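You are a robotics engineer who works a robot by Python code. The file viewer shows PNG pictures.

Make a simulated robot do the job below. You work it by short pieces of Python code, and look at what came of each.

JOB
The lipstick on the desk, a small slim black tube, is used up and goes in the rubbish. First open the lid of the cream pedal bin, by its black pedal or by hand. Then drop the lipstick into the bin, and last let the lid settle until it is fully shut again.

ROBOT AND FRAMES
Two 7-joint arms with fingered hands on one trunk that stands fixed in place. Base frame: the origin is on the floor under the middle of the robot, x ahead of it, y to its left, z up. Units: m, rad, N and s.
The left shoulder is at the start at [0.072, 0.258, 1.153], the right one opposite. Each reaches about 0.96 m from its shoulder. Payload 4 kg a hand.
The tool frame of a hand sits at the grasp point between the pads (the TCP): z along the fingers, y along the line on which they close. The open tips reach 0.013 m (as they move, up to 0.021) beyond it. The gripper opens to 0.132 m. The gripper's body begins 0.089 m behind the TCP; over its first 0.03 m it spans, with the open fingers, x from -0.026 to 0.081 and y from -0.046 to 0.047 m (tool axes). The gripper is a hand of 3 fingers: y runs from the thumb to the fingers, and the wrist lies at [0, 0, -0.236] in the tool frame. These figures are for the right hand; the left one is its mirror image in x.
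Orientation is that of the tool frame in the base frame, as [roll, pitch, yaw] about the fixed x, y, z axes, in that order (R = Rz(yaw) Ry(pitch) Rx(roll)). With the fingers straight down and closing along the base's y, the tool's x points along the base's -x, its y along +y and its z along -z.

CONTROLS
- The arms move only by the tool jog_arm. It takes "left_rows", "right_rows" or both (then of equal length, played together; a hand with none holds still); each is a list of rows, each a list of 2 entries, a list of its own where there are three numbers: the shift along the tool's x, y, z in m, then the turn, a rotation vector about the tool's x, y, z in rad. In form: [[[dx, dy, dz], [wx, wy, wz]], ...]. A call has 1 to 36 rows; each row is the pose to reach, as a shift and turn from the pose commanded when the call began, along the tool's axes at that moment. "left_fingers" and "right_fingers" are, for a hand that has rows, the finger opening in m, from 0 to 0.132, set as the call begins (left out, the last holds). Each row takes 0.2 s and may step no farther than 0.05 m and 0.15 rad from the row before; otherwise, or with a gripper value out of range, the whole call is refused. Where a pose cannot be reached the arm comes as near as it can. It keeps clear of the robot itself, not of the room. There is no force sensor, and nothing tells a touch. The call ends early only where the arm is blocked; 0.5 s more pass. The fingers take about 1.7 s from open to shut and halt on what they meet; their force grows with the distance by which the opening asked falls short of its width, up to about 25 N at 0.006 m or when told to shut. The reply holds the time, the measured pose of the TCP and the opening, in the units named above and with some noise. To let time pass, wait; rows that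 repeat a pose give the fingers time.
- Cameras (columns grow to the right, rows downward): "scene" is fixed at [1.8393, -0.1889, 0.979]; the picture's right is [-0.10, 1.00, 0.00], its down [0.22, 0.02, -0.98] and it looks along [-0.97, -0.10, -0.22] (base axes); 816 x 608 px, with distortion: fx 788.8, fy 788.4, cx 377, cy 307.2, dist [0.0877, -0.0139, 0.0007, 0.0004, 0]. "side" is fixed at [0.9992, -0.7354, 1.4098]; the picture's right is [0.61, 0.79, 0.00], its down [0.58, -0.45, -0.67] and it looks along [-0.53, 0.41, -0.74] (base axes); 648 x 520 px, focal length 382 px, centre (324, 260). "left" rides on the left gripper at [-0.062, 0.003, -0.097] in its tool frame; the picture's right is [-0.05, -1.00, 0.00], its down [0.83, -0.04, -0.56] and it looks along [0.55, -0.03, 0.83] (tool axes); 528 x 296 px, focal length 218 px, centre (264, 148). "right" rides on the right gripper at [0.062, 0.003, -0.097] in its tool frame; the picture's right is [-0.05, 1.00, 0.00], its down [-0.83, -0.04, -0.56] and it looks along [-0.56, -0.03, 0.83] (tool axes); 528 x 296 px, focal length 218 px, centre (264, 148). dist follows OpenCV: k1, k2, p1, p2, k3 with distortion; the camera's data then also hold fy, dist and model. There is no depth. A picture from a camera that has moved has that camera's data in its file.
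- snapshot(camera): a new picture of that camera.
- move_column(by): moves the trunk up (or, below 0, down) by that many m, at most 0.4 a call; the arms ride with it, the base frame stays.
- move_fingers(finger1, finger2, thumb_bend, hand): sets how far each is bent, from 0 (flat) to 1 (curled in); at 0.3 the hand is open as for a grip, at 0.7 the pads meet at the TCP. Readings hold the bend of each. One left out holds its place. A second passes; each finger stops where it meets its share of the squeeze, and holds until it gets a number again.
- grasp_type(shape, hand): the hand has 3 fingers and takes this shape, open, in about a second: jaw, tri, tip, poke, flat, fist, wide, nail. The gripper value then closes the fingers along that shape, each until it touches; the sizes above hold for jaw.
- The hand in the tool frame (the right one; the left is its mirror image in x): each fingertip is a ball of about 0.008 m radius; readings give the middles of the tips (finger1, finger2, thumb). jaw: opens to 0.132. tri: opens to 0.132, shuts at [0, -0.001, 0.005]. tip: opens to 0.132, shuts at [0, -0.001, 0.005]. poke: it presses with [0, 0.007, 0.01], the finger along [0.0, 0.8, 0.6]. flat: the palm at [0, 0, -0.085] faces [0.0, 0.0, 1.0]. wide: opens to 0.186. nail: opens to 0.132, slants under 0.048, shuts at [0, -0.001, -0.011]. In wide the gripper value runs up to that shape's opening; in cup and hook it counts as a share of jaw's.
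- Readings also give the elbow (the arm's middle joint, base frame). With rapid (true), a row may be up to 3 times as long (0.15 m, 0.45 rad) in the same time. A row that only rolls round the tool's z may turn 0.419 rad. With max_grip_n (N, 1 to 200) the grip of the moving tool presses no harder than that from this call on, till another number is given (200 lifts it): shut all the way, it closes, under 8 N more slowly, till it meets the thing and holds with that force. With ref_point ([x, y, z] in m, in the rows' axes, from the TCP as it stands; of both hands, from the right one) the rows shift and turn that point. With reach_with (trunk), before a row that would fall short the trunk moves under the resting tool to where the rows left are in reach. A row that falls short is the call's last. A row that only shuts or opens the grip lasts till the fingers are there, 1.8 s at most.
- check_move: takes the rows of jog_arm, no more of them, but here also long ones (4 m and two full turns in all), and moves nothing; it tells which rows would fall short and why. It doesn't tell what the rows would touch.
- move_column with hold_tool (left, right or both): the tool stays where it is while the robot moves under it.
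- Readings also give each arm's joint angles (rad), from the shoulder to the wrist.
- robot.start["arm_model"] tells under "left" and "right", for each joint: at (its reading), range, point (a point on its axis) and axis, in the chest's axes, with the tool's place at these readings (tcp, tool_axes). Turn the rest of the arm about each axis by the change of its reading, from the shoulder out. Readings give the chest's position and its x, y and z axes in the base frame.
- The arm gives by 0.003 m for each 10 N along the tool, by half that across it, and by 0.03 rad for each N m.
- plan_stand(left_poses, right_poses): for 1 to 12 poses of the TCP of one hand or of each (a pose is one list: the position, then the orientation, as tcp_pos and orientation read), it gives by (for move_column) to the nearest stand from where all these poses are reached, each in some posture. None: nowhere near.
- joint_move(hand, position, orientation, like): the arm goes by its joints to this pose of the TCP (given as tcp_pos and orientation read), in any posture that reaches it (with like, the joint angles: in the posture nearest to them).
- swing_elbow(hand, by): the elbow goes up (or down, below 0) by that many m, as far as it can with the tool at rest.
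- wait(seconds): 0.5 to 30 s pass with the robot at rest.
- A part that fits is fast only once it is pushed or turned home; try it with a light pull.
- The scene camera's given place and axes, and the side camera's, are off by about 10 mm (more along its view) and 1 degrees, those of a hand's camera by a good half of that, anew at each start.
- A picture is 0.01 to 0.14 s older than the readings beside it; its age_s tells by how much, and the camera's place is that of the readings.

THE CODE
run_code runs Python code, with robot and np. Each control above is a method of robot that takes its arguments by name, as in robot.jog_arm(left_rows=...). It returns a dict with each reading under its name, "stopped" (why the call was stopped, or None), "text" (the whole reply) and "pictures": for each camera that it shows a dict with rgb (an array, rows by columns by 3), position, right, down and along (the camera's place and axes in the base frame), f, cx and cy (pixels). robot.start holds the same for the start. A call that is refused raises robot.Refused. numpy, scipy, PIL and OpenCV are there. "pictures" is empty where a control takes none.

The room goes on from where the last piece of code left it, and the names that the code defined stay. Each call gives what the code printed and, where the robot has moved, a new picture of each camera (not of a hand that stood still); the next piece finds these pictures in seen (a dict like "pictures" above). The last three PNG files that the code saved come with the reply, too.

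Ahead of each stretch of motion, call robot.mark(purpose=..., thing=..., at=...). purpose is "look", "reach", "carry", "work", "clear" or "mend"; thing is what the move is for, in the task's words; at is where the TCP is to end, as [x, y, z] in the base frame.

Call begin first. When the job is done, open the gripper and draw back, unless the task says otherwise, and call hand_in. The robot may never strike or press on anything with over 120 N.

Request:
begin()

```text
The code runs in /workdir/runs/start0.
time_s: 0.0
left_tcp_pos: [0.553, -0.0988, 1.0638]
left_orientation: [3.141, -0.002, 3.14]
left_gripper_width: 0.132
left_shape: jaw
left_bend: [0.3, 0.3, 0.3]
left_fingertips: [[-0.0121, 0.0739, 0.0046], [0.0119, 0.0739, 0.0039], [0.0004, -0.0754, 0.004]]
left_joint angles: [1.698, -0.003, -1.119, 1.487, 1.461, -2.014, 3.019]
left_elbow: [0.4106, 0.2313, 1.1467]
right_tcp_pos: [0.3943, -0.5281, 0.9868]
right_orientation: [-3.14, -0.003, 3.139]
right_gripper_width: 0.1318
right_shape: jaw
right_bend: [0.3, 0.3, 0.3]
right_fingertips: [[0.0123, 0.0737, 0.0049], [-0.0122, 0.0735, 0.0054], [-0.0005, -0.0749, 0.0039]]
right_joint angles: [-0.237, 1.257, 0.838, 1.887, -1.744, 2.019, 1.658]
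right_elbow: [0.0552, -0.5848, 1.0701]
trunk travel left (down, up): [-0.19, 0.271]
chest position: [0.0382, -0.0021, 1.1598]
chest axes: [[0.9815, 0.0005, -0.1913], [0.0, 1.0, 0.0025], [0.1913, -0.0025, 0.9815]]
at 0 s; pictures: scene, right, left, side
```

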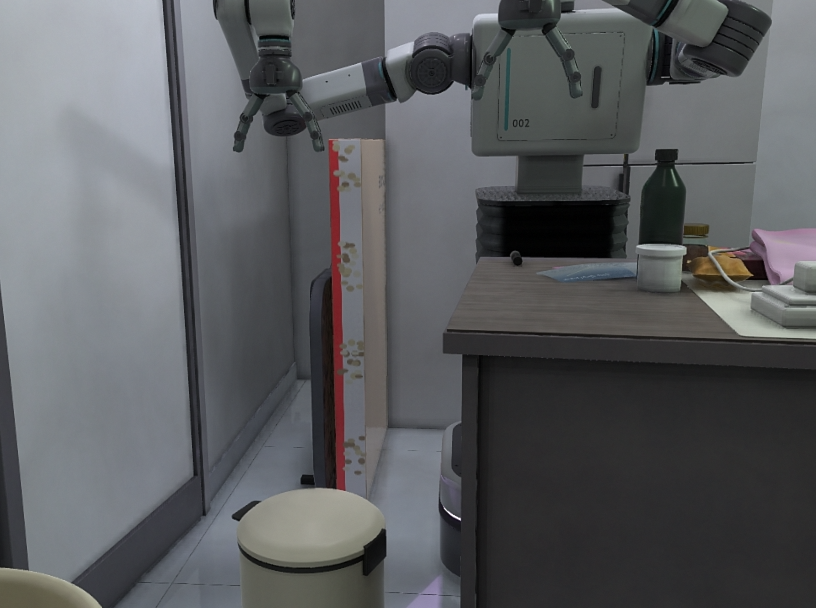

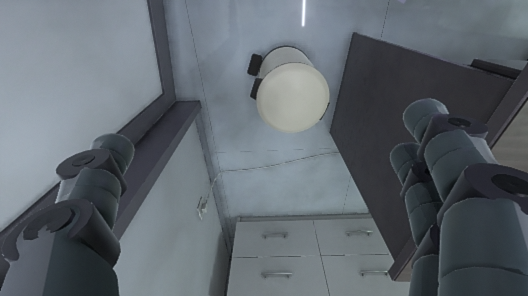

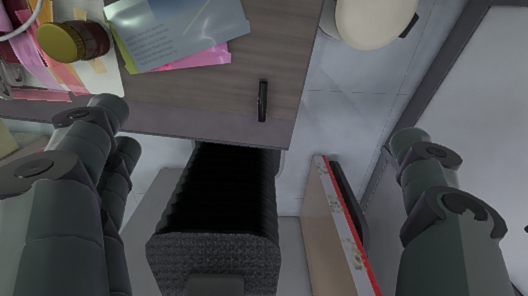

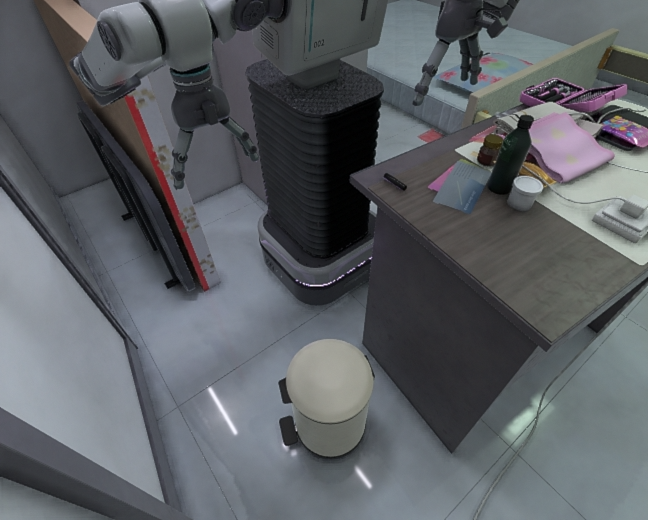

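```python
import json, cv2
from PIL import Image
S=robot.start
print(S.keys())
for k,v in S.items():
    if k not in('pictures','text'): print(k, v)
for c,p in S['pictures'].items():
    print(c,{k:(v if k!='rgb' else v.shape) for k,v in p.items()})
def crop(p,x0,y0,x1,y1,s,name,gamma=1.0):
    im=p['rgb'][y0:y1,x0:x1].astype(np.float32)/255
    im=(im**gamma*255).astype(np.uint8)
    im=cv2.resize(im,None,fx=s,fy=s,interpolation=cv2.INTER_CUBIC)
    Image.fromarray(im).save(name)
P=S['pictures']
crop(P['side'],260,320,400,470,6,'a.png',0.7)
crop(P['scene'],210,460,410,608,5,'b.png',0.7)
crop(P['right'],230,30,350,150,7,'c.png',0.7)
```

```text
dict_keys(['stopped', 'text', 'time_s', 'left_tcp_pos', 'left_orientation', 'left_gripper_width', 'left_shape', 'left_bend', 'left_fingertips', 'left_joint angles', 'left_elbow', 'right_tcp_pos', 'right_orientation', 'right_gripper_width', 'right_shape', 'right_bend', 'right_fingertips', 'right_joint angles', 'right_elbow', 'trunk travel left (down, up)', 'chest position', 'chest axes', 'pictures', 'arm_model'])
stopped None
time_s 0.0
left_tcp_pos [0.553, -0.0988, 1.0638]
left_orientation [3.141, -0.002, 3.14]
left_gripper_width 0.132
left_shape jaw
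left_bend [0.3, 0.3, 0.3]
left_fingertips [[-0.0121, 0.0739, 0.0046], [0.0119, 0.0739, 0.0039], [0.0004, -0.0754, 0.004]]
left_joint angles [1.698, -0.003, -1.119, 1.487, 1.461, -2.014, 3.019]
left_elbow [0.4106, 0.2313, 1.1467]
right_tcp_pos [0.3943, -0.5281, 0.9868]
right_orientation [-3.14, -0.003, 3.139]
right_gripper_width 0.1318
right_shape jaw
right_bend [0.3, 0.3, 0.3]
right_fingertips [[0.0123, 0.0737, 0.0049], [-0.0122, 0.0735, 0.0054], [-0.0005, -0.0749, 0.0039]]
right_joint angles [-0.237, 1.257, 0.838, 1.887, -1.744, 2.019, 1.658]
right_elbow [0.0552, -0.5848, 1.0701]
trunk travel left (down, up) [-0.19, 0.271]
chest position [0.0382, -0.0021, 1.1598]
chest axes [[0.9815, 0.0005, -0.1913], [0.0, 1.0, 0.0025], [0.1913, -0.0025, 0.9815]]
arm_model {'left': {'at': [1.69768, -0.00367, -1.11858, 1.4872, 1.46049, -2.01359, 3.02012], 'range': [[-1.15192, 2.96706], [-0.40143, 2.56563], [-2.56563, 2.56563], [0.03491, 2.51327], [-2.86234, 2.86234], [-2.00713, 2.00713], [-3.00197, 3.00197]], 'point': [[0.0355, 0.1876, -0.0002], [0.0355, 0.2611, -0.0004], [0.1365, 0.2607, 0.0129], [0.3703, 0.2315, 0.0576], [0.4043, 0.127, 0.1135], [0.4734, -0.092, 0.2385], [0.484, -0.0922, 0.1845]], 'axis': [[-0.0005, -1.0, 0.0025], [-0.1304, 0.0025, 0.9915], [-0.9915, 0.0039, -0.1304], [0.1154, -0.4392, -0.8909], [-0.0223, 0.8956, -0.4444], [-0.9743, -0.1191, -0.1912], [-0.193, 0.0037, 0.9812]], 'slides': [False, False, False, False, False, False, False], 'tcp': [0.519, -0.0929, 0.0066], 'tool_axes': [[-0.9812, 0.0022, -0.193], [0.0028, 1.0, -0.0032], [0.193, -0.0037, -0.9812]]}, 'right': {'at': [-0.23771, 1.25681, 0.83793, 1.88722, -1.74411, 2.0197, 1.65754], 'range': [[-1.15192, 2.96706], [-0.40143, 2.56563], [-2.56563, 2.56563], [0.03491, 2.51327], [-2.86234, 2.86234], [-2.00713, 2.00713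], [-3.00197, 3.00197]], 'point': [[0.0353, -0.1817, 0.0007], [0.0353, -0.2553, 0.0009], [0.0279, -0.3522, -0.0294], [0.0365, -0.5857, -0.0835], [0.1372, -0.6071, -0.0158], [0.3335, -0.5222, 0.1347], [0.3442, -0.5224, 0.0807]], 'axis': [[-0.0005, -1.0, 0.0025], [-0.9728, 0.001, 0.2318], [-0.072, -0.9518, -0.298], [-0.5757, -0.2043, 0.7917], [0.7965, 0.079, 0.5995], [-0.083, 0.9963, -0.021], [0.194, -0.0045, -0.981]], 'slides': [False, False, False, False, False, False, False], 'tcp': [0.3793, -0.5232, -0.0972], 'tool_axes': [[-0.981, 0.001, -0.194], [0.0019, 1.0, -0.0042], [0.194, -0.0045, -0.981]]}}
scene {'position': array([ 1.8393, -0.1889,  0.979 ]), 'right': array([-0.099 ,  0.9951,  0.    ]), 'down': array([ 0.217 ,  0.0216, -0.9759]), 'along': array([-0.9711, -0.0966, -0.2181]), 'f': 788.8, 'cx': 377.0, 'cy': 307.2, 'fy': 788.4, 'dist': array([ 0.0877, -0.0139,  0.0007,  0.0004,  0.    ]), 'model': 'radial', 'age_s': 0.024, 'rgb': (608, 816, 3)}
right {'position': array([ 0.3321, -0.5258,  1.0829]), 'right': array([0.0506, 0.9987, 0.0014]), 'down': array([ 0.8309, -0.0429,  0.5548]), 'along': array([ 0.5542, -0.027 , -0.832 ]), 'f': 217.9, 'cx': 264.0, 'cy': 148.0, 'age_s': 0.038, 'rgb': (296, 528, 3)}
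left {'position': array([ 0.6153, -0.097 ,  1.1612]), 'right': array([ 5.030e-02, -9.988e-01, -4.000e-04]), 'down': array([-0.8299, -0.042 ,  0.5563]), 'along': array([-0.5557, -0.0276, -0.831 ]), 'f': 217.9, 'cx': 264.0, 'cy': 148.0, 'age_s': 0.041, 'rgb': (296, 528, 3)}
side {'position': array([ 0.9992, -0.7354,  1.4098]), 'right': array([0.6139, 0.7894, 0.    ]), 'down': array([ 0.584 , -0.4542, -0.6728]), 'along': array([-0.5311,  0.4131, -0.7398]), 'f': 382.5, 'cx': 324.0, 'cy': 260.0, 'age_s': 0.041, 'rgb': (520, 648, 3)}
at 0 s; pictures: a.png, b.png, c.png
```

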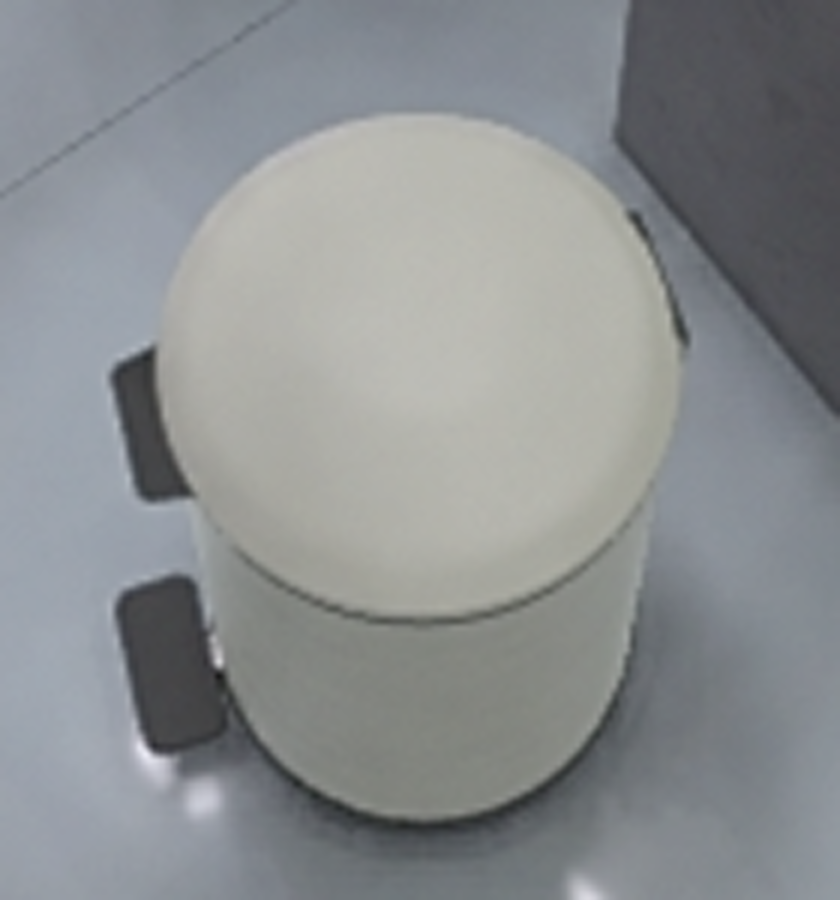

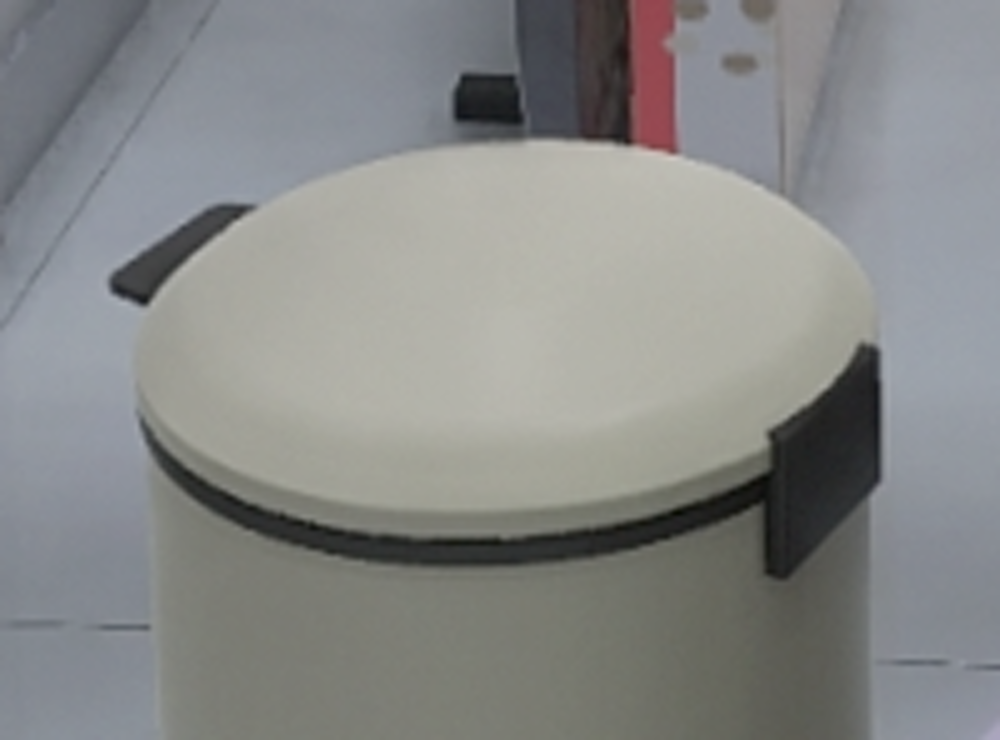

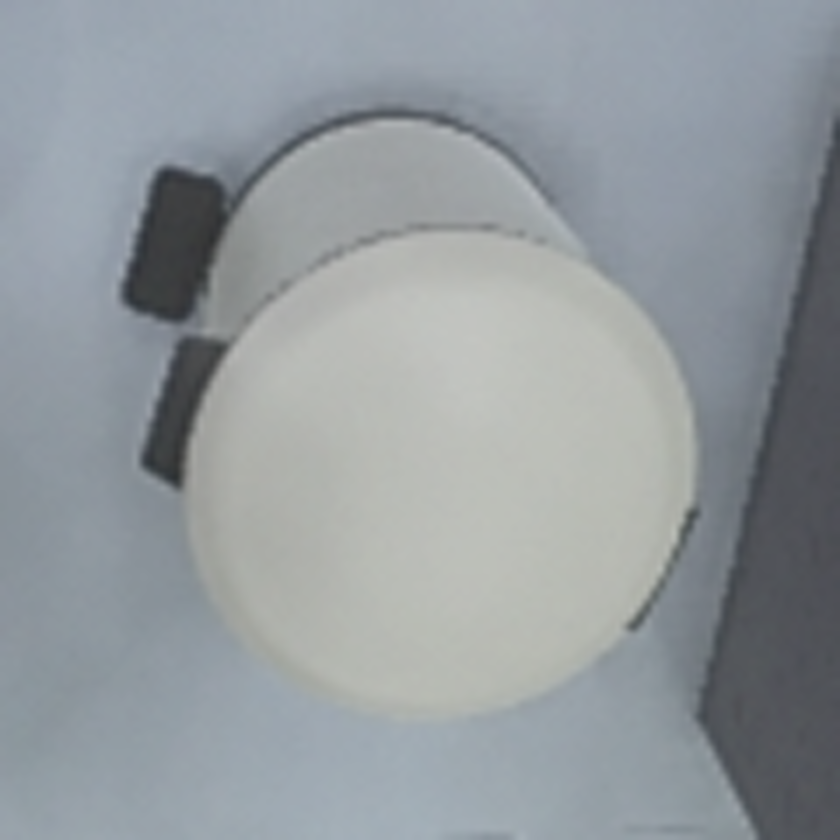

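```python
from scipy.spatial.transform import Rotation as Rot
from scipy.optimize import least_squares
def ray(p,u,v):
    if 'dist' in p:
        K=np.array([[p['f'],0,p['cx']],[0,p['fy'],p['cy']],[0,0,1]])
        x,y=cv2.undistortPoints(np.array([[[u,v]]],float),K,p['dist'])[0,0]
    else:
        x,y=(u-p['cx'])/p['f'],(v-p['cy'])/p['f']
    d=p['along']+x*p['right']+y*p['down']
    return np.array(p['position']),d/np.linalg.norm(d)
def proj(p,X):
    X=np.atleast_2d(X)-p['position']
    c=np.stack([X@p['right'],X@p['down'],X@p['along']],1)
    x=c[:,0]/c[:,2];y=c[:,1]/c[:,2]
    if 'dist' in p:
        k1,k2,p1,p2,k3=p['dist'];r2=x*x+y*y;g=1+k1*r2+k2*r2*r2
        x,y=x*g+2*p1*x*y+p2*(r2+2*x*x),y*g+p1*(r2+2*y*y)+2*p2*x*y
        return np.stack([p['cx']+p['f']*x,p['cy']+p['fy']*y],1)
    return np.stack([p['cx']+p['f']*x,p['cy']+p['f']*y],1)
def tri(obs):
    A=np.zeros((3,3));b=np.zeros(3)
    for p,u,v in obs:
        o,d=ray(p,u,v);M=np.eye(3)-np.outer(d,d);A+=M;b+=M@o
    X=np.linalg.solve(A,b)
    return X.round(4),[ (proj(p,X)[0]-[u,v]).round(1) for p,u,v in obs]
def onz(p,u,v,z):
    o,d=ray(p,u,v);return (o+d*(z-o[2])/d[2]).round(4)
sd=lambda x,y:(P['side'],260+x/6-.5,320+y/6-.5)
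sc=lambda x,y:(P['scene'],210+x/5-.5,460+y/5-.5)
rt=lambda x,y:(P['right'],230+x/7-.5,30+y/7-.5)
print('tab near(+x) corner',tri([sd(143,502),sc(107,280),rt(138,465)]))
print('tab far corner',tri([sd(108,370),sc(215,204),rt(181,335)]))
print('hinge +x',tri([sd(690,345),sc(775,432),rt(634,632)]))
print('hinge -x',tri([sd(640,210),sc(872,345),rt(700,507)]))
print('pedal',tri([sd(170,665),rt(175,245)]))
print('lid',tri([sd(420,360),sc(510,305),rt(442,470)]))
print('lipstick',tri([(P['side'],395,181.5),(P['scene'],516,258),(P['left'],262,101)]))
print('desk corner',tri([(P['side'],350,176),(P['scene'],479,257),(P['left'],289.5,149)]))
print('desk corner2',tri([(P['side'],551,345),(P['scene'],443,333)]))
crop(P['side'],340,140,460,220,8,'a.png',0.7)
crop(P['scene'],460,230,580,290,8,'b.png',0.7)
crop(P['left'],210,60,330,160,8,'c.png',0.7)
```

```text
tab near(+x) corner (array([ 0.5988, -0.5738,  0.3331]), [array([-1.4,  5.2]), array([-3.7, -5.2]), array([ 4.8, -2.1])])
tab far corner (array([ 0.535 , -0.5502,  0.3312]), [array([-0.8,  5.2]), array([-2.3, -5.2]), array([ 4.2, -2.3])])
hinge +x (array([ 0.7032, -0.3221,  0.3447]), [array([-1.,  5.]), array([-0.2, -4.5]), array([ 3.1, -1.2])])
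hinge -x (array([ 0.6352, -0.2945,  0.3416]), [array([-1.3,  5.9]), array([ 1.6, -5.5]), array([ 3.2, -1.3])])
pedal (array([ 0.5661, -0.5684,  0.053 ]), [array([-3.2,  1.1]), array([2.4, 0.7])])
lid (array([ 0.6164, -0.4249,  0.3323]), [array([-2.1,  2.6]), array([-1.4, -1.4]), array([ 3.2, -0.2])])
lipstick (array([ 0.4609, -0.0859,  0.7808]), [array([-2.6,  8.6]), array([ -1.1, -10.4]), array([-8.2,  1.5])])
desk corner (array([ 0.3504, -0.1483,  0.7657]), [array([-2.6,  7.7]), array([ -2.3, -10.3]), array([-8.1, -0.1])])
desk corner2 (array([ 0.9754, -0.1897,  0.7668]), [array([-4. ,  6.5]), array([ 9.6, -8.3])])
at 0 s; pictures: a.png, b.png, c.png
```

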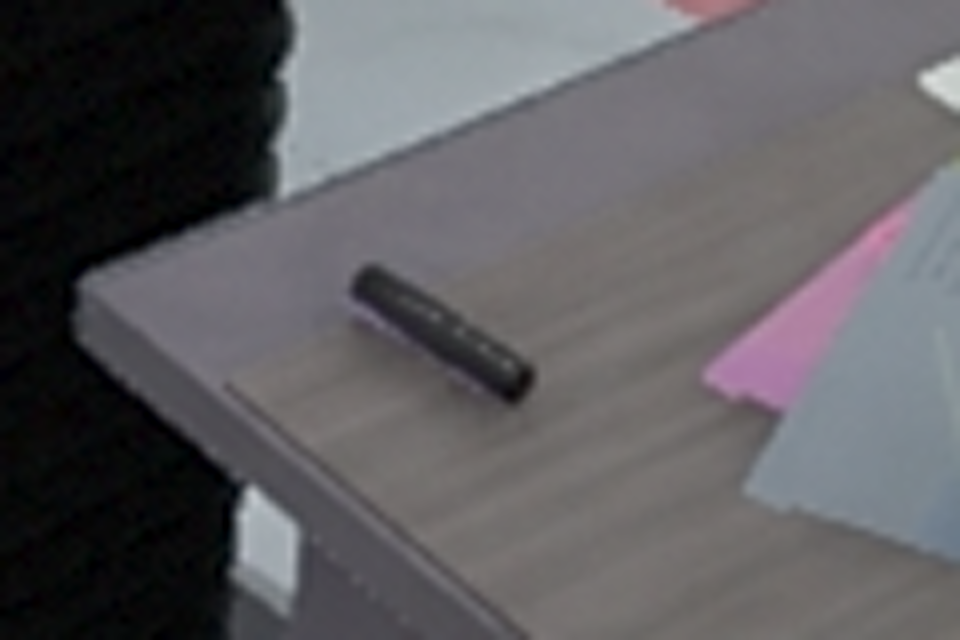

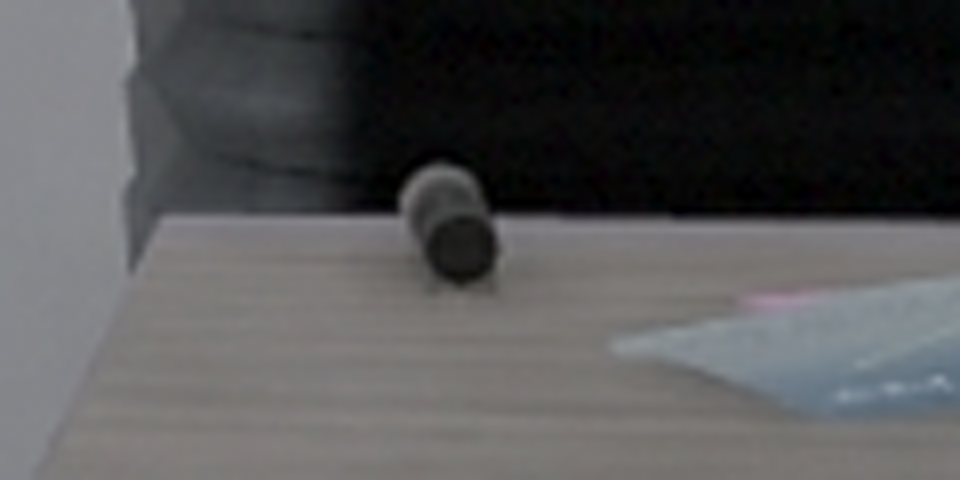

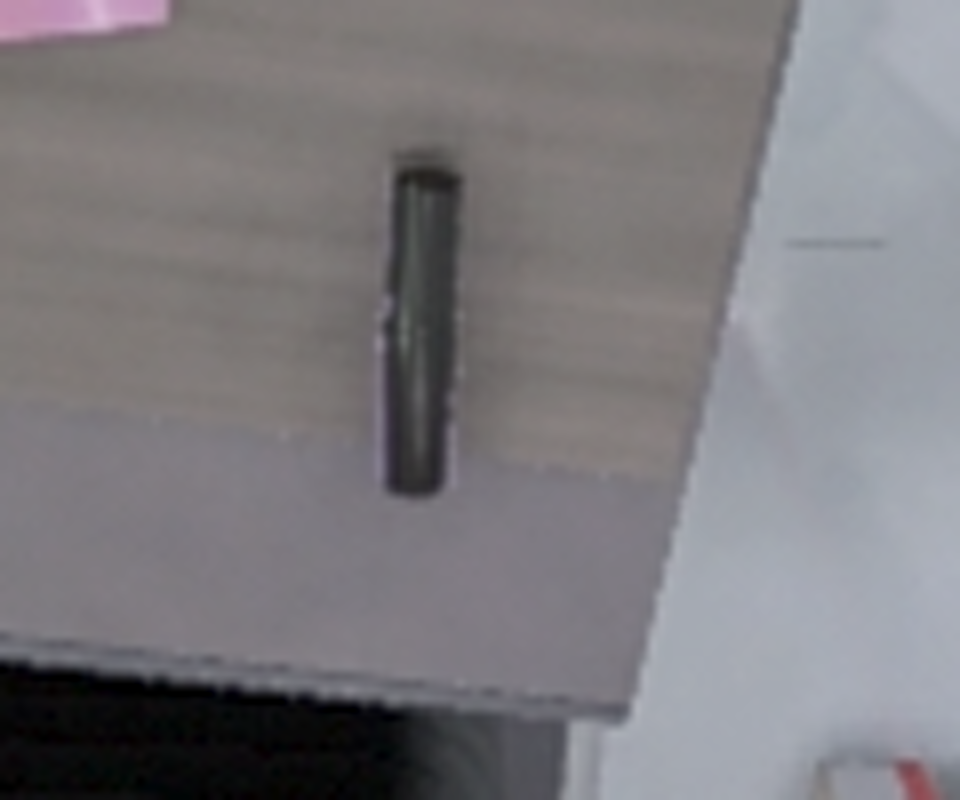

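```python
def Rm(o): return Rot.from_euler('xyz',o).as_matrix()
def tips(S,h): return np.array(S[h+'_tcp_pos'])+np.array(S[h+'_fingertips'])@Rm(S[h+'_orientation']).T
def avg(cam,n=6):
    ps=[robot.snapshot(camera=cam)['pictures'][cam] for i in range(n)]
    p=dict(ps[-1]);p['rgb']=np.mean([q['rgb'].astype(float) for q in ps],0).round().astype(np.uint8)
    return p
P0={c:avg(c) for c in P}
def cropm(p,x0,y0,x1,y1,s,name=None,pts=None,gamma=0.7,lines=None):
    im=p['rgb'][y0:y1,x0:x1].astype(np.float32)/255
    im=cv2.resize(im**gamma,None,fx=s,fy=s,interpolation=cv2.INTER_CUBIC)
    im=(np.clip(im,0,1)*255).astype(np.uint8).copy()
    if pts is not None:
        for u,v in proj(p,pts):
            cv2.circle(im,(int((u-x0+.5)*s),int((v-y0+.5)*s)),3,(255,0,0),-1)
    if lines is not None:
        for L in lines:
            q=((proj(p,L)-[x0,y0]+.5)*s).astype(np.int32)
            cv2.polylines(im,[q],False,(0,255,0),1)
    if name: Image.fromarray(im).save(name)
    return im
T0=np.vstack([tips(S,'left'),tips(S,'right')]);print(T0)
for c in P: print(c,proj(P0[c],T0).round(1).tolist())
a=cropm(P0['scene'],220,100,340,170,8,None,T0);b=cropm(P0['scene'],465,50,585,120,8,None,T0)
Image.fromarray(np.vstack([a,b])).save('a.png')
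a=cropm(P0['side'],160,130,280,200,8,None,T0);b=cropm(P0['side'],390,45,510,115,8,None,T0)
Image.fromarray(np.vstack([a,b])).save('b.png')
a=cropm(P0['left'],0,0,528,296,2,None,T0[:3]);b=cropm(P0['right'],0,0,528,296,2,None,T0[3:])
Image.fromarray(np.vstack([a,b])).save('c.png')
```

```text
[[ 0.56520855 -0.02491664  1.05921961]
 [ 0.54121003 -0.02487883  1.05996761]
 [ 0.55247183 -0.17419687  1.05975612]
 [ 0.3821761  -0.45437622  0.98181955]
 [ 0.40667389 -0.45464053  0.98124637]
 [ 0.39459445 -0.60300713  0.98301781]]
scene [[568.9, 74.5], [566.8, 75.1], [468.8, 76.2], [311.0, 128.6], [308.4, 128.9], [228.8, 127.6]]
right [[1088.2, 404.0], [1180.5, 398.4], [862.5, 404.4], [410.1, 113.2], [395.3, 152.4], [129.3, 147.7]]
left [[117.3, 112.2], [130.2, 151.8], [396.9, 146.1], [524.8, 230.1], [538.4, 217.7], [642.4, 228.6]]
side [[467.8, 93.8], [458.5, 89.4], [412.7, 112.7], [245.1, 159.4], [251.3, 165.2], [176.5, 190.3]]
at 0 s; pictures: a.png, b.png, c.png
```

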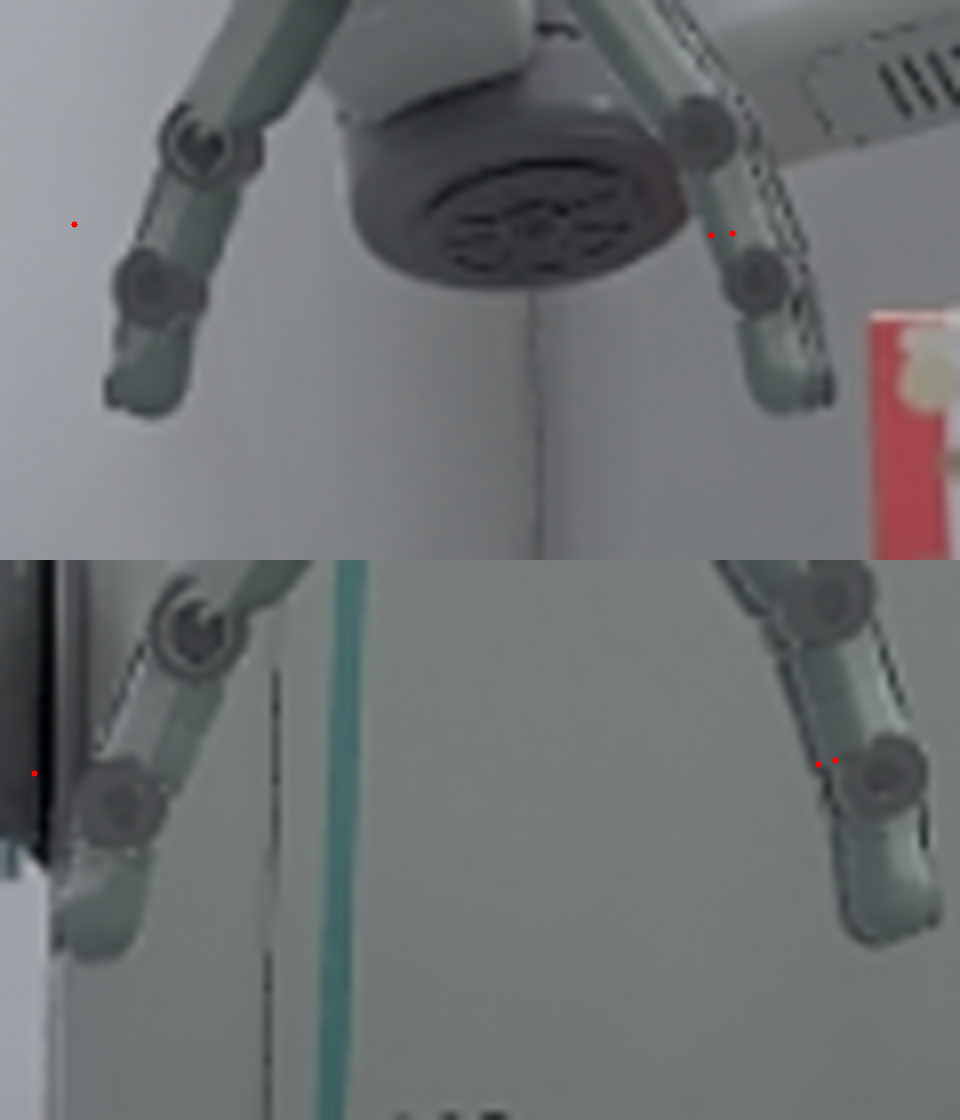

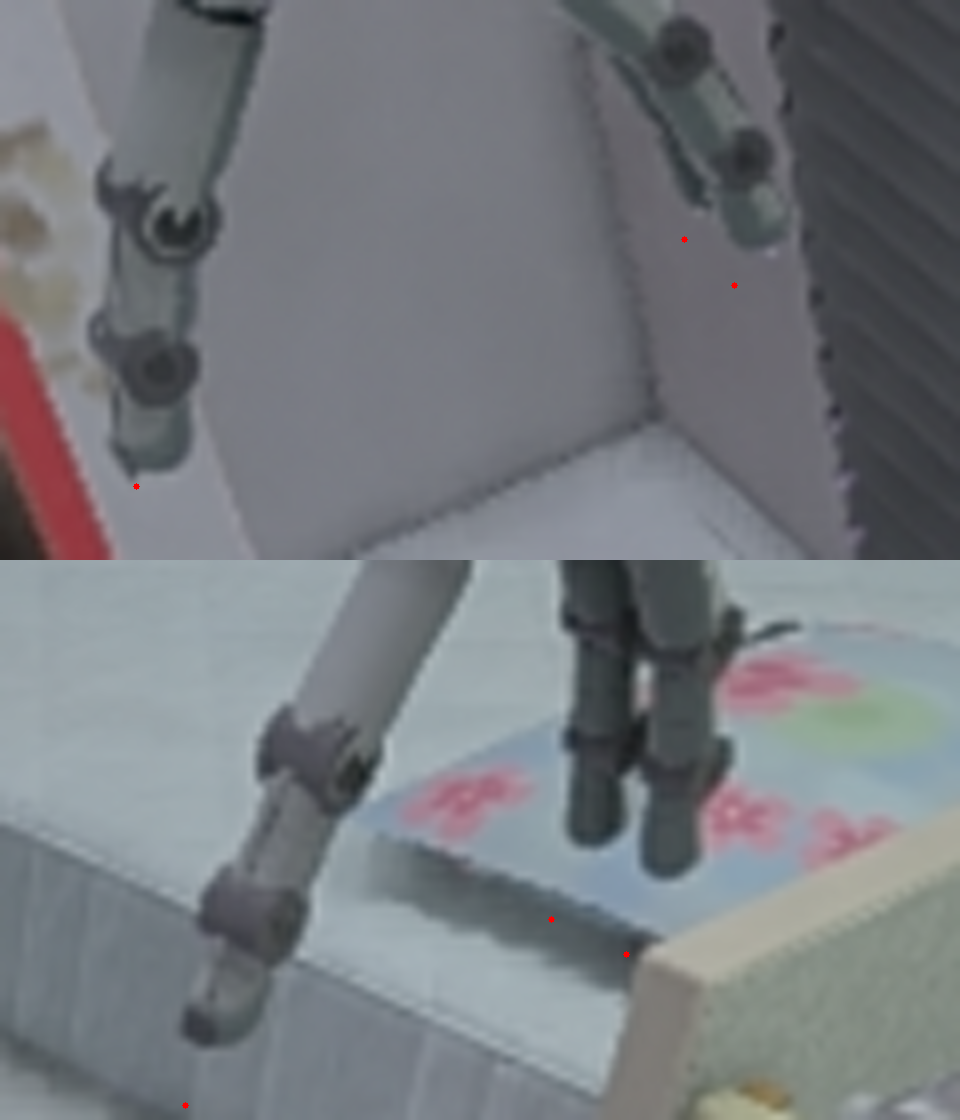

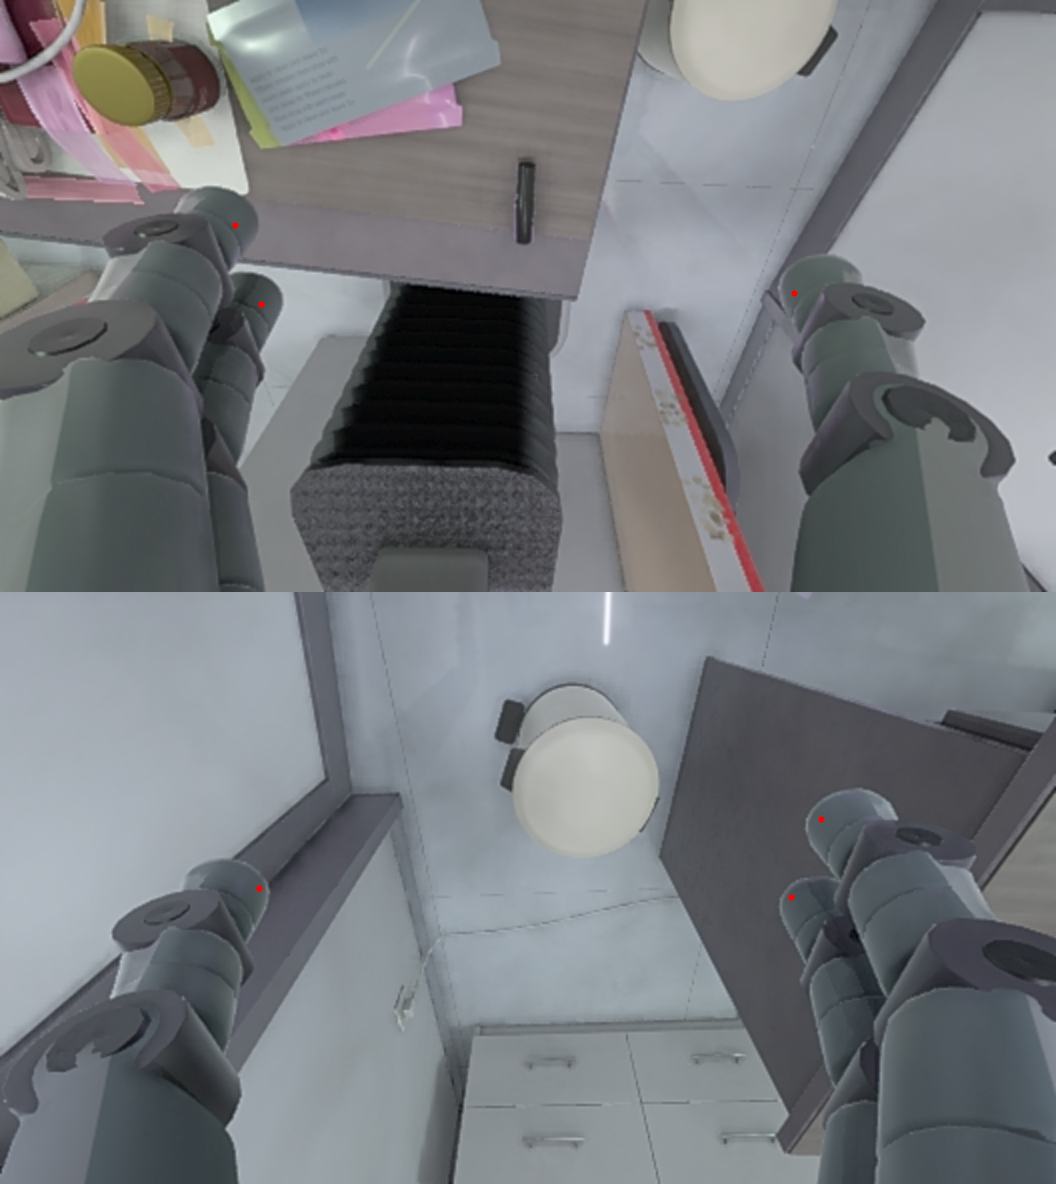

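```python
def tiles(items,name,w=20,s=8,cols=3,gamma=0.7):
    ims=[]
    for p,u,v in items:
        H,W=p['rgb'].shape[:2]
        pad=cv2.copyMakeBorder(p['rgb'],w,w,w,w,cv2.BORDER_CONSTANT)
        u0,v0=int(round(u)),int(round(v))
        im=pad[v0:v0+2*w+1,u0:u0+2*w+1].astype(np.float32)/255
        im=im**gamma; lo,hi=im.min(),im.max(); im=(im-lo)/(hi-lo+1e-6)
        im=cv2.resize(im,None,fx=s,fy=s,interpolation=cv2.INTER_CUBIC)
        im=(np.clip(im,0,1)*255).astype(np.uint8).copy()
        c=(int((u-u0+w+.5)*s),int((v-v0+w+.5)*s))
        cv2.circle(im,c,2,(255,0,0),-1)
        cv2.putText(im,f'{u:.1f},{v:.1f}',(3,14),0,.45,(255,255,0),1)
        im[-1]=255;im[:,-1]=255
        ims.append(im)
    while len(ims)%cols: ims.append(np.zeros_like(ims[0]))
    Image.fromarray(np.vstack([np.hstack(ims[i:i+cols]) for i in range(0,len(ims),cols)])).save(name)
SD,SC,L,Rr=P0['side'],P0['scene'],P0['left'],P0['right']
tiles([(SD,349.5,175.5),(SC,479.5,256.5),(L,288.5,148),(SD,551,345),(SC,443,333),(Rr,394,280),(SD,546,351),(SC,443,352),(Rr,389,274)],'a.png')
tiles([(SD,363,342),(Rr,353,32),(SD,452,453),(Rr,330,131),(SD,178,406),(L,407,94),(SD,204,290),(L,326,155),(SC,329,139)],'b.png')
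tiles([(L,418,15),(L,404,39),(SD,220,282),(L,312,155),(SD,136,348),(Rr,199,101),(SD,168,288),(SC,301,479),(SD,126,97)],'c.png')
```

```text
at 0 s; pictures: a.png, b.png, c.png
```

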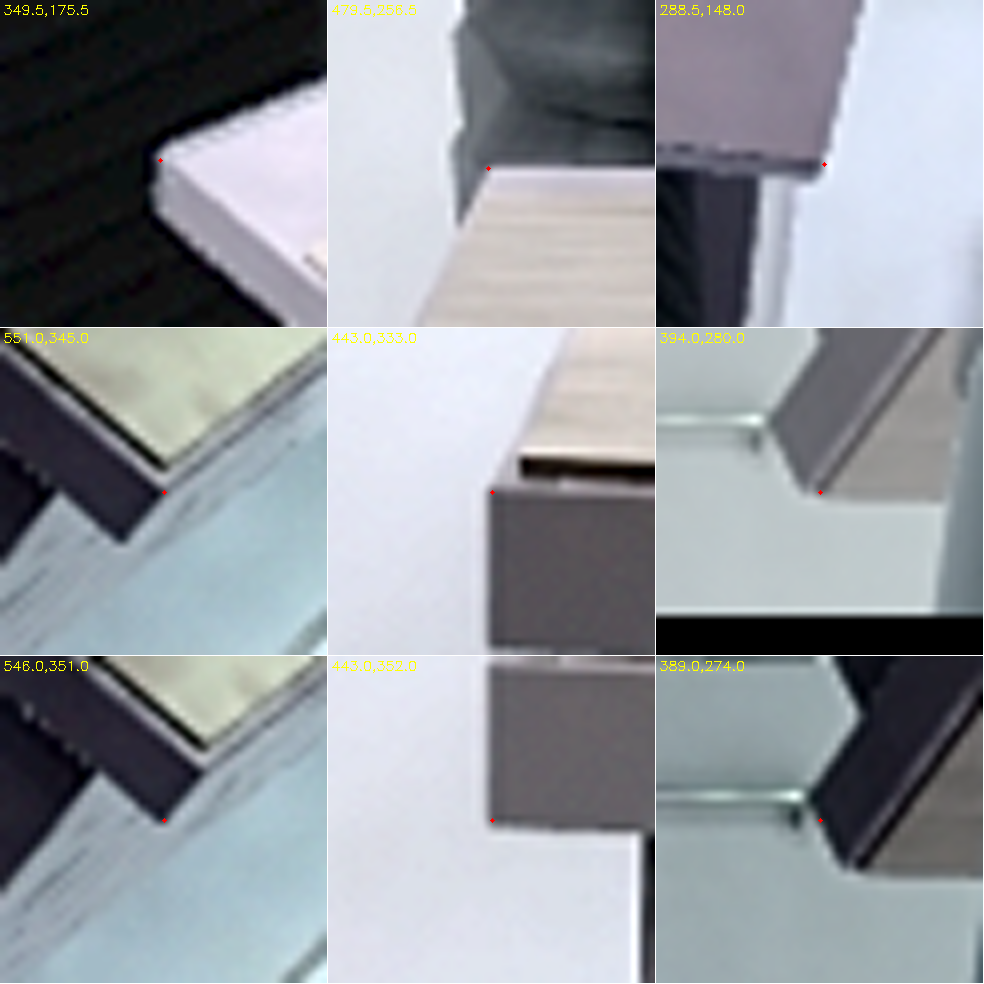

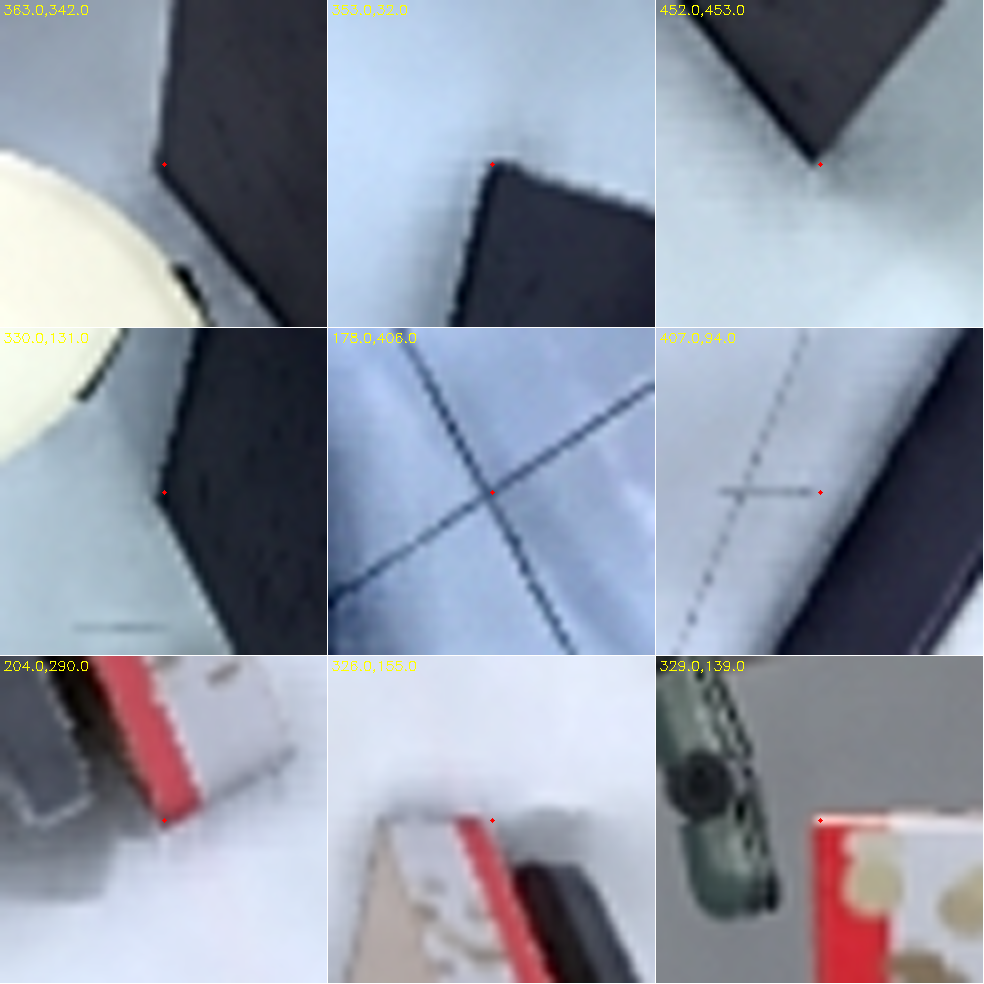

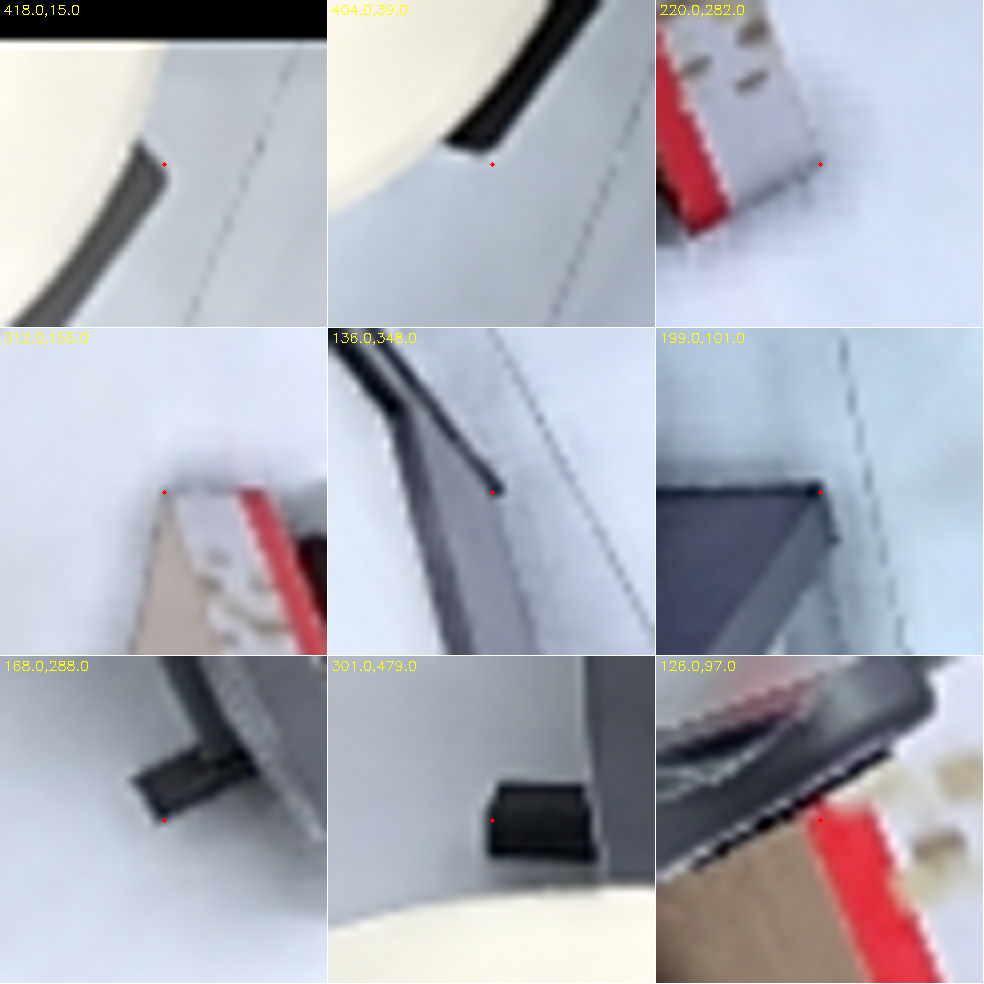

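```python
def corr(p,x):
    # x: shift in camera axes (3), rotvec in camera axes (3)
    A=np.stack([p['right'],p['down'],p['along']],1)
    B=A@Rot.from_rotvec(x[3:]).as_matrix()
    q=dict(p);q['position']=np.array(p['position'])+A@x[:3]
    q['right'],q['down'],q['along']=B[:,0],B[:,1],B[:,2]
    return q
cams=['scene','side','left','right']
t8=lambda x0,y0,x,y:(x0+x/8-.5,y0+y/8-.5)
known=[ # cam pic, X, uv, sigma
 ('scene',SC,T0[5],t8(220,100,150,380),1),('scene',SC,T0[4],t8(220,100,785,376),1),
 ('scene',SC,T0[2],t8(465,50,100,922-560),1),('scene',SC,T0[0],t8(465,50,888,905-560),1),
 ('side',SD,T0[5],t8(160,130,155,438),1),('side',SD,T0[4],t8(160,130,753,218),1),
 ('side',SD,T0[2],t8(390,45,222,1015-560),1),('side',SD,T0[1],t8(390,45,594,820-560),1),('side',SD,T0[0],t8(390,45,668,851-560),1),
 ('left',L,T0[0],(108,112),8),('left',L,T0[1],(124,153),8),('left',L,T0[2],(411,146),8),
 ('right',Rr,T0[3],(425,118),8),('right',Rr,T0[4],(407,158),8),('right',Rr,T0[5],(114,152),8)]
def o(c,t): return (c,P0[c],(t[1],t[2]))
feat={
 'deskA':[('side',SD,(349.2,175.2)),('scene',SC,(479.5,256.5)),('left',L,(288.7,147.3))],
 'deskB':[('side',SD,(551,345)),('scene',SC,(442.7,333)),('right',Rr,(392.6,280.3))],
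 'deskBl':[('side',SD,(546,351.3)),('scene',SC,(442.6,352.5)),('right',Rr,(387,271.7))],
 'panelA':[('side',SD,(362.2,342.3)),('right',Rr,(353,31.6))],
 'panelB':[('side',SD,(451.7,453)),('right',Rr,(329.3,131.2))],
 'tile':[('side',SD,(178,406)),('left',L,(397.2,94.2))],
 'boardR':[('side',SD,(204,291)),('left',L,(324.3,154.5))],
 'boardL':[('side',SD,(220.2,282)),('left',L,(312.5,154.6))],
 'door':[('side',SD,(137.5,348)),('right',Rr,(199.3,99.8))],
 'tabA':[o('side',sd(143,502)),o('scene',sc(107,280)),o('right',rt(138,465)),('left',L,(419,16.5))],
 'tabB':[o('side',sd(108,370)),o('scene',sc(215,204)),o('right',rt(181,335)),('left',L,(403.5,38))],
 'hingeA':[o('side',sd(690,345)),o('scene',sc(780,436)),o('right',rt(634,632))],
 'hingeB':[o('side',sd(640,210)),o('scene',sc(880,347)),o('right',rt(700,507))],
 'pedal':[o('side',sd(170,663)),o('right',rt(175,245))],
 'lipA':[('side',SD,t8(340,140,519,385)),('scene',SC,t8(460,230,461,247)),('left',L,t8(210,60,429,180))],
 'lipB':[('side',SD,t8(340,140,364,281)),('scene',SC,t8(460,230,439,198)),('left',L,t8(210,60,415,485))],
}
floor=['panelA','panelB','tile','boardR','boardL','door']
def BA(feat,known,x0=None,extra=None):
    names=list(feat)
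    X0=np.array([tri([(p,*uv) for c,p,uv in feat[n]])[0] for n in names])
    def res(x):
        C={c:x[6*i:6*i+6] for i,c in enumerate(cams)};X=dict(zip(names,x[24:].reshape(-1,3)))
        r=[]
        for c in cams:
            k=1 if c in('scene','side') else .6
            r+=list(C[c]/(k*np.array([.008,.008,.015,.012,.012,.012])))
        for c,p,Xk,uv,s in known: r+=list((proj(corr(p,C[c]),Xk)[0]-uv)/s)
        for n in names:
            for c,p,uv in feat[n]: r+=list((proj(corr(p,C[c]),X[n])[0]-uv)/.7)
        for n in floor: r.append(X[n][2]/.003)
        r.append((X['deskA'][2]-X['deskB'][2])/.001)
        r.append((X['tabA'][2]-X['tabB'][2])/.001);r.append((X['hingeA'][2]-X['hingeB'][2])/.001);r.append((X['lipA'][2]-X['lipB'][2])/.001)
        if extra: r+=extra(X)
        return np.array(r)
    s=least_squares(res,np.r_[np.zeros(24),X0.ravel()],loss='soft_l1',f_scale=2,x_scale=.01)
    cov=np.linalg.inv(s.jac.T@s.jac);sg=np.sqrt(np.diag(cov))
    C={c:s.x[6*i:6*i+6] for i,c in enumerate(cams)};X=dict(zip(names,s.x[24:].reshape(-1,3)))
    for c in cams: print(c,C[c].round(4))
    for i,n in enumerate(names): print(n,X[n].round(4),sg[24+3*i:27+3*i].round(4),[(proj(corr(p,C[c]),X[n])[0]-uv).round(1).tolist() for c,p,uv in feat[n]])
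    print([(c,(proj(corr(p,C[c]),Xk)[0]-uv).round(1).tolist()) for c,p,Xk,uv,s_ in known])
    return C,X
C,X=BA(feat,known)
```

```text
scene [-0.0055 -0.0107 -0.0082  0.0126 -0.0077  0.0043]
side [ 0.0021  0.0117  0.0104 -0.0042 -0.0146  0.0131]
left [-0.0021  0.001   0.0068 -0.0045  0.0001 -0.    ]
right [-0.001  -0.0041  0.0085  0.0066  0.0002  0.0005]
deskA [ 0.3576 -0.1595  0.7777] [0.0029 0.0014 0.0014] [[1.0, 0.5], [-0.3, -0.1], [-0.0, 0.7]]
deskB [ 0.9713 -0.2127  0.7778] [0.002  0.0019 0.0015] [[0.2, -0.1], [0.2, -0.2], [-0.6, -0.5]]
deskBl [ 0.9719 -0.213   0.755 ] [0.002  0.0019 0.0017] [[0.1, 0.3], [-0.2, -0.1], [0.8, -0.4]]
panelA [ 4.505e-01 -1.419e-01  3.000e-04] [0.0045 0.0038 0.0029] [[0.1, 0.1], [0.0, -0.1]]
panelB [ 9.486e-01 -1.864e-01 -7.000e-04] [0.0044 0.0038 0.0029] [[-0.3, -0.0], [0.3, 0.5]]
tile [ 2.245e-01 -8.467e-01 -6.000e-04] [0.0049 0.0041 0.0029] [[-0.1, -0.3], [0.2, -0.3]]
boardR [-2.030e-01 -5.326e-01 -4.000e-04] [0.007  0.0048 0.0029] [[0.2, -0.0], [0.3, 0.2]]
boardL [-2.041e-01 -4.509e-01  4.000e-04] [0.0071 0.0048 0.0029] [[-0.2, 0.0], [-0.3, -0.2]]
door [ 0.4969 -0.6783  0.6171] [0.0029 0.0028 0.0039] [[76.7, 0.7], [-1.2, -1.2]]
tabA [ 0.5935 -0.5875  0.3498] [0.0028 0.0021 0.0025] [[-0.6, 0.0], [-0.1, 0.2], [0.7, 0.4], [-0.2, 0.1]]
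tabB [ 0.5312 -0.5647  0.3497] [0.0029 0.0021 0.0025] [[-0.3, 0.2], [0.5, -0.1], [-0.2, 0.2], [0.2, 0.0]]
hingeA [ 0.6935 -0.3388  0.3562] [0.0028 0.002  0.0025] [[-0.3, -1.0], [-0.3, 0.7], [0.3, 0.2]]
hingeB [ 0.6281 -0.3123  0.3558] [0.003  0.002  0.0024] [[-0.4, 0.1], [0.1, -0.3], [0.2, 0.6]]
pedal [ 0.5583 -0.5803  0.0343] [0.0041 0.0033 0.0081] [[0.1, -0.0], [-0.1, -0.0]]
lipA [ 0.4979 -0.0991  0.7916] [0.002  0.0013 0.0014] [[-0.0, -0.1], [-0.1, -0.1], [-0.1, -0.1]]
lipB [ 0.4269 -0.0992  0.7918] [0.0023 0.0014 0.0014] [[-0.2, 0.1], [-0.0, 0.1], [-0.1, -0.1]]
[('scene', [0.6, -1.1]), ('scene', [-0.1, 0.4]), ('scene', [-0.4, 0.2]), ('scene', [0.5, 0.2]), ('side', [-0.5, -0.9]), ('side', [-0.1, 0.6]), ('side', [-0.4, -0.6]), ('side', [-0.3, -0.3]), ('side', [0.0, 0.1]), ('left', [3.8, -5.4]), ('left', [2.2, -3.9]), ('left', [-2.3, -2.9]), ('right', [-0.7, 2.5]), ('right', [-0.1, 3.9]), ('right', [7.0, 5.2])]
at 0 s; pictures: none, as the robot has not moved
```

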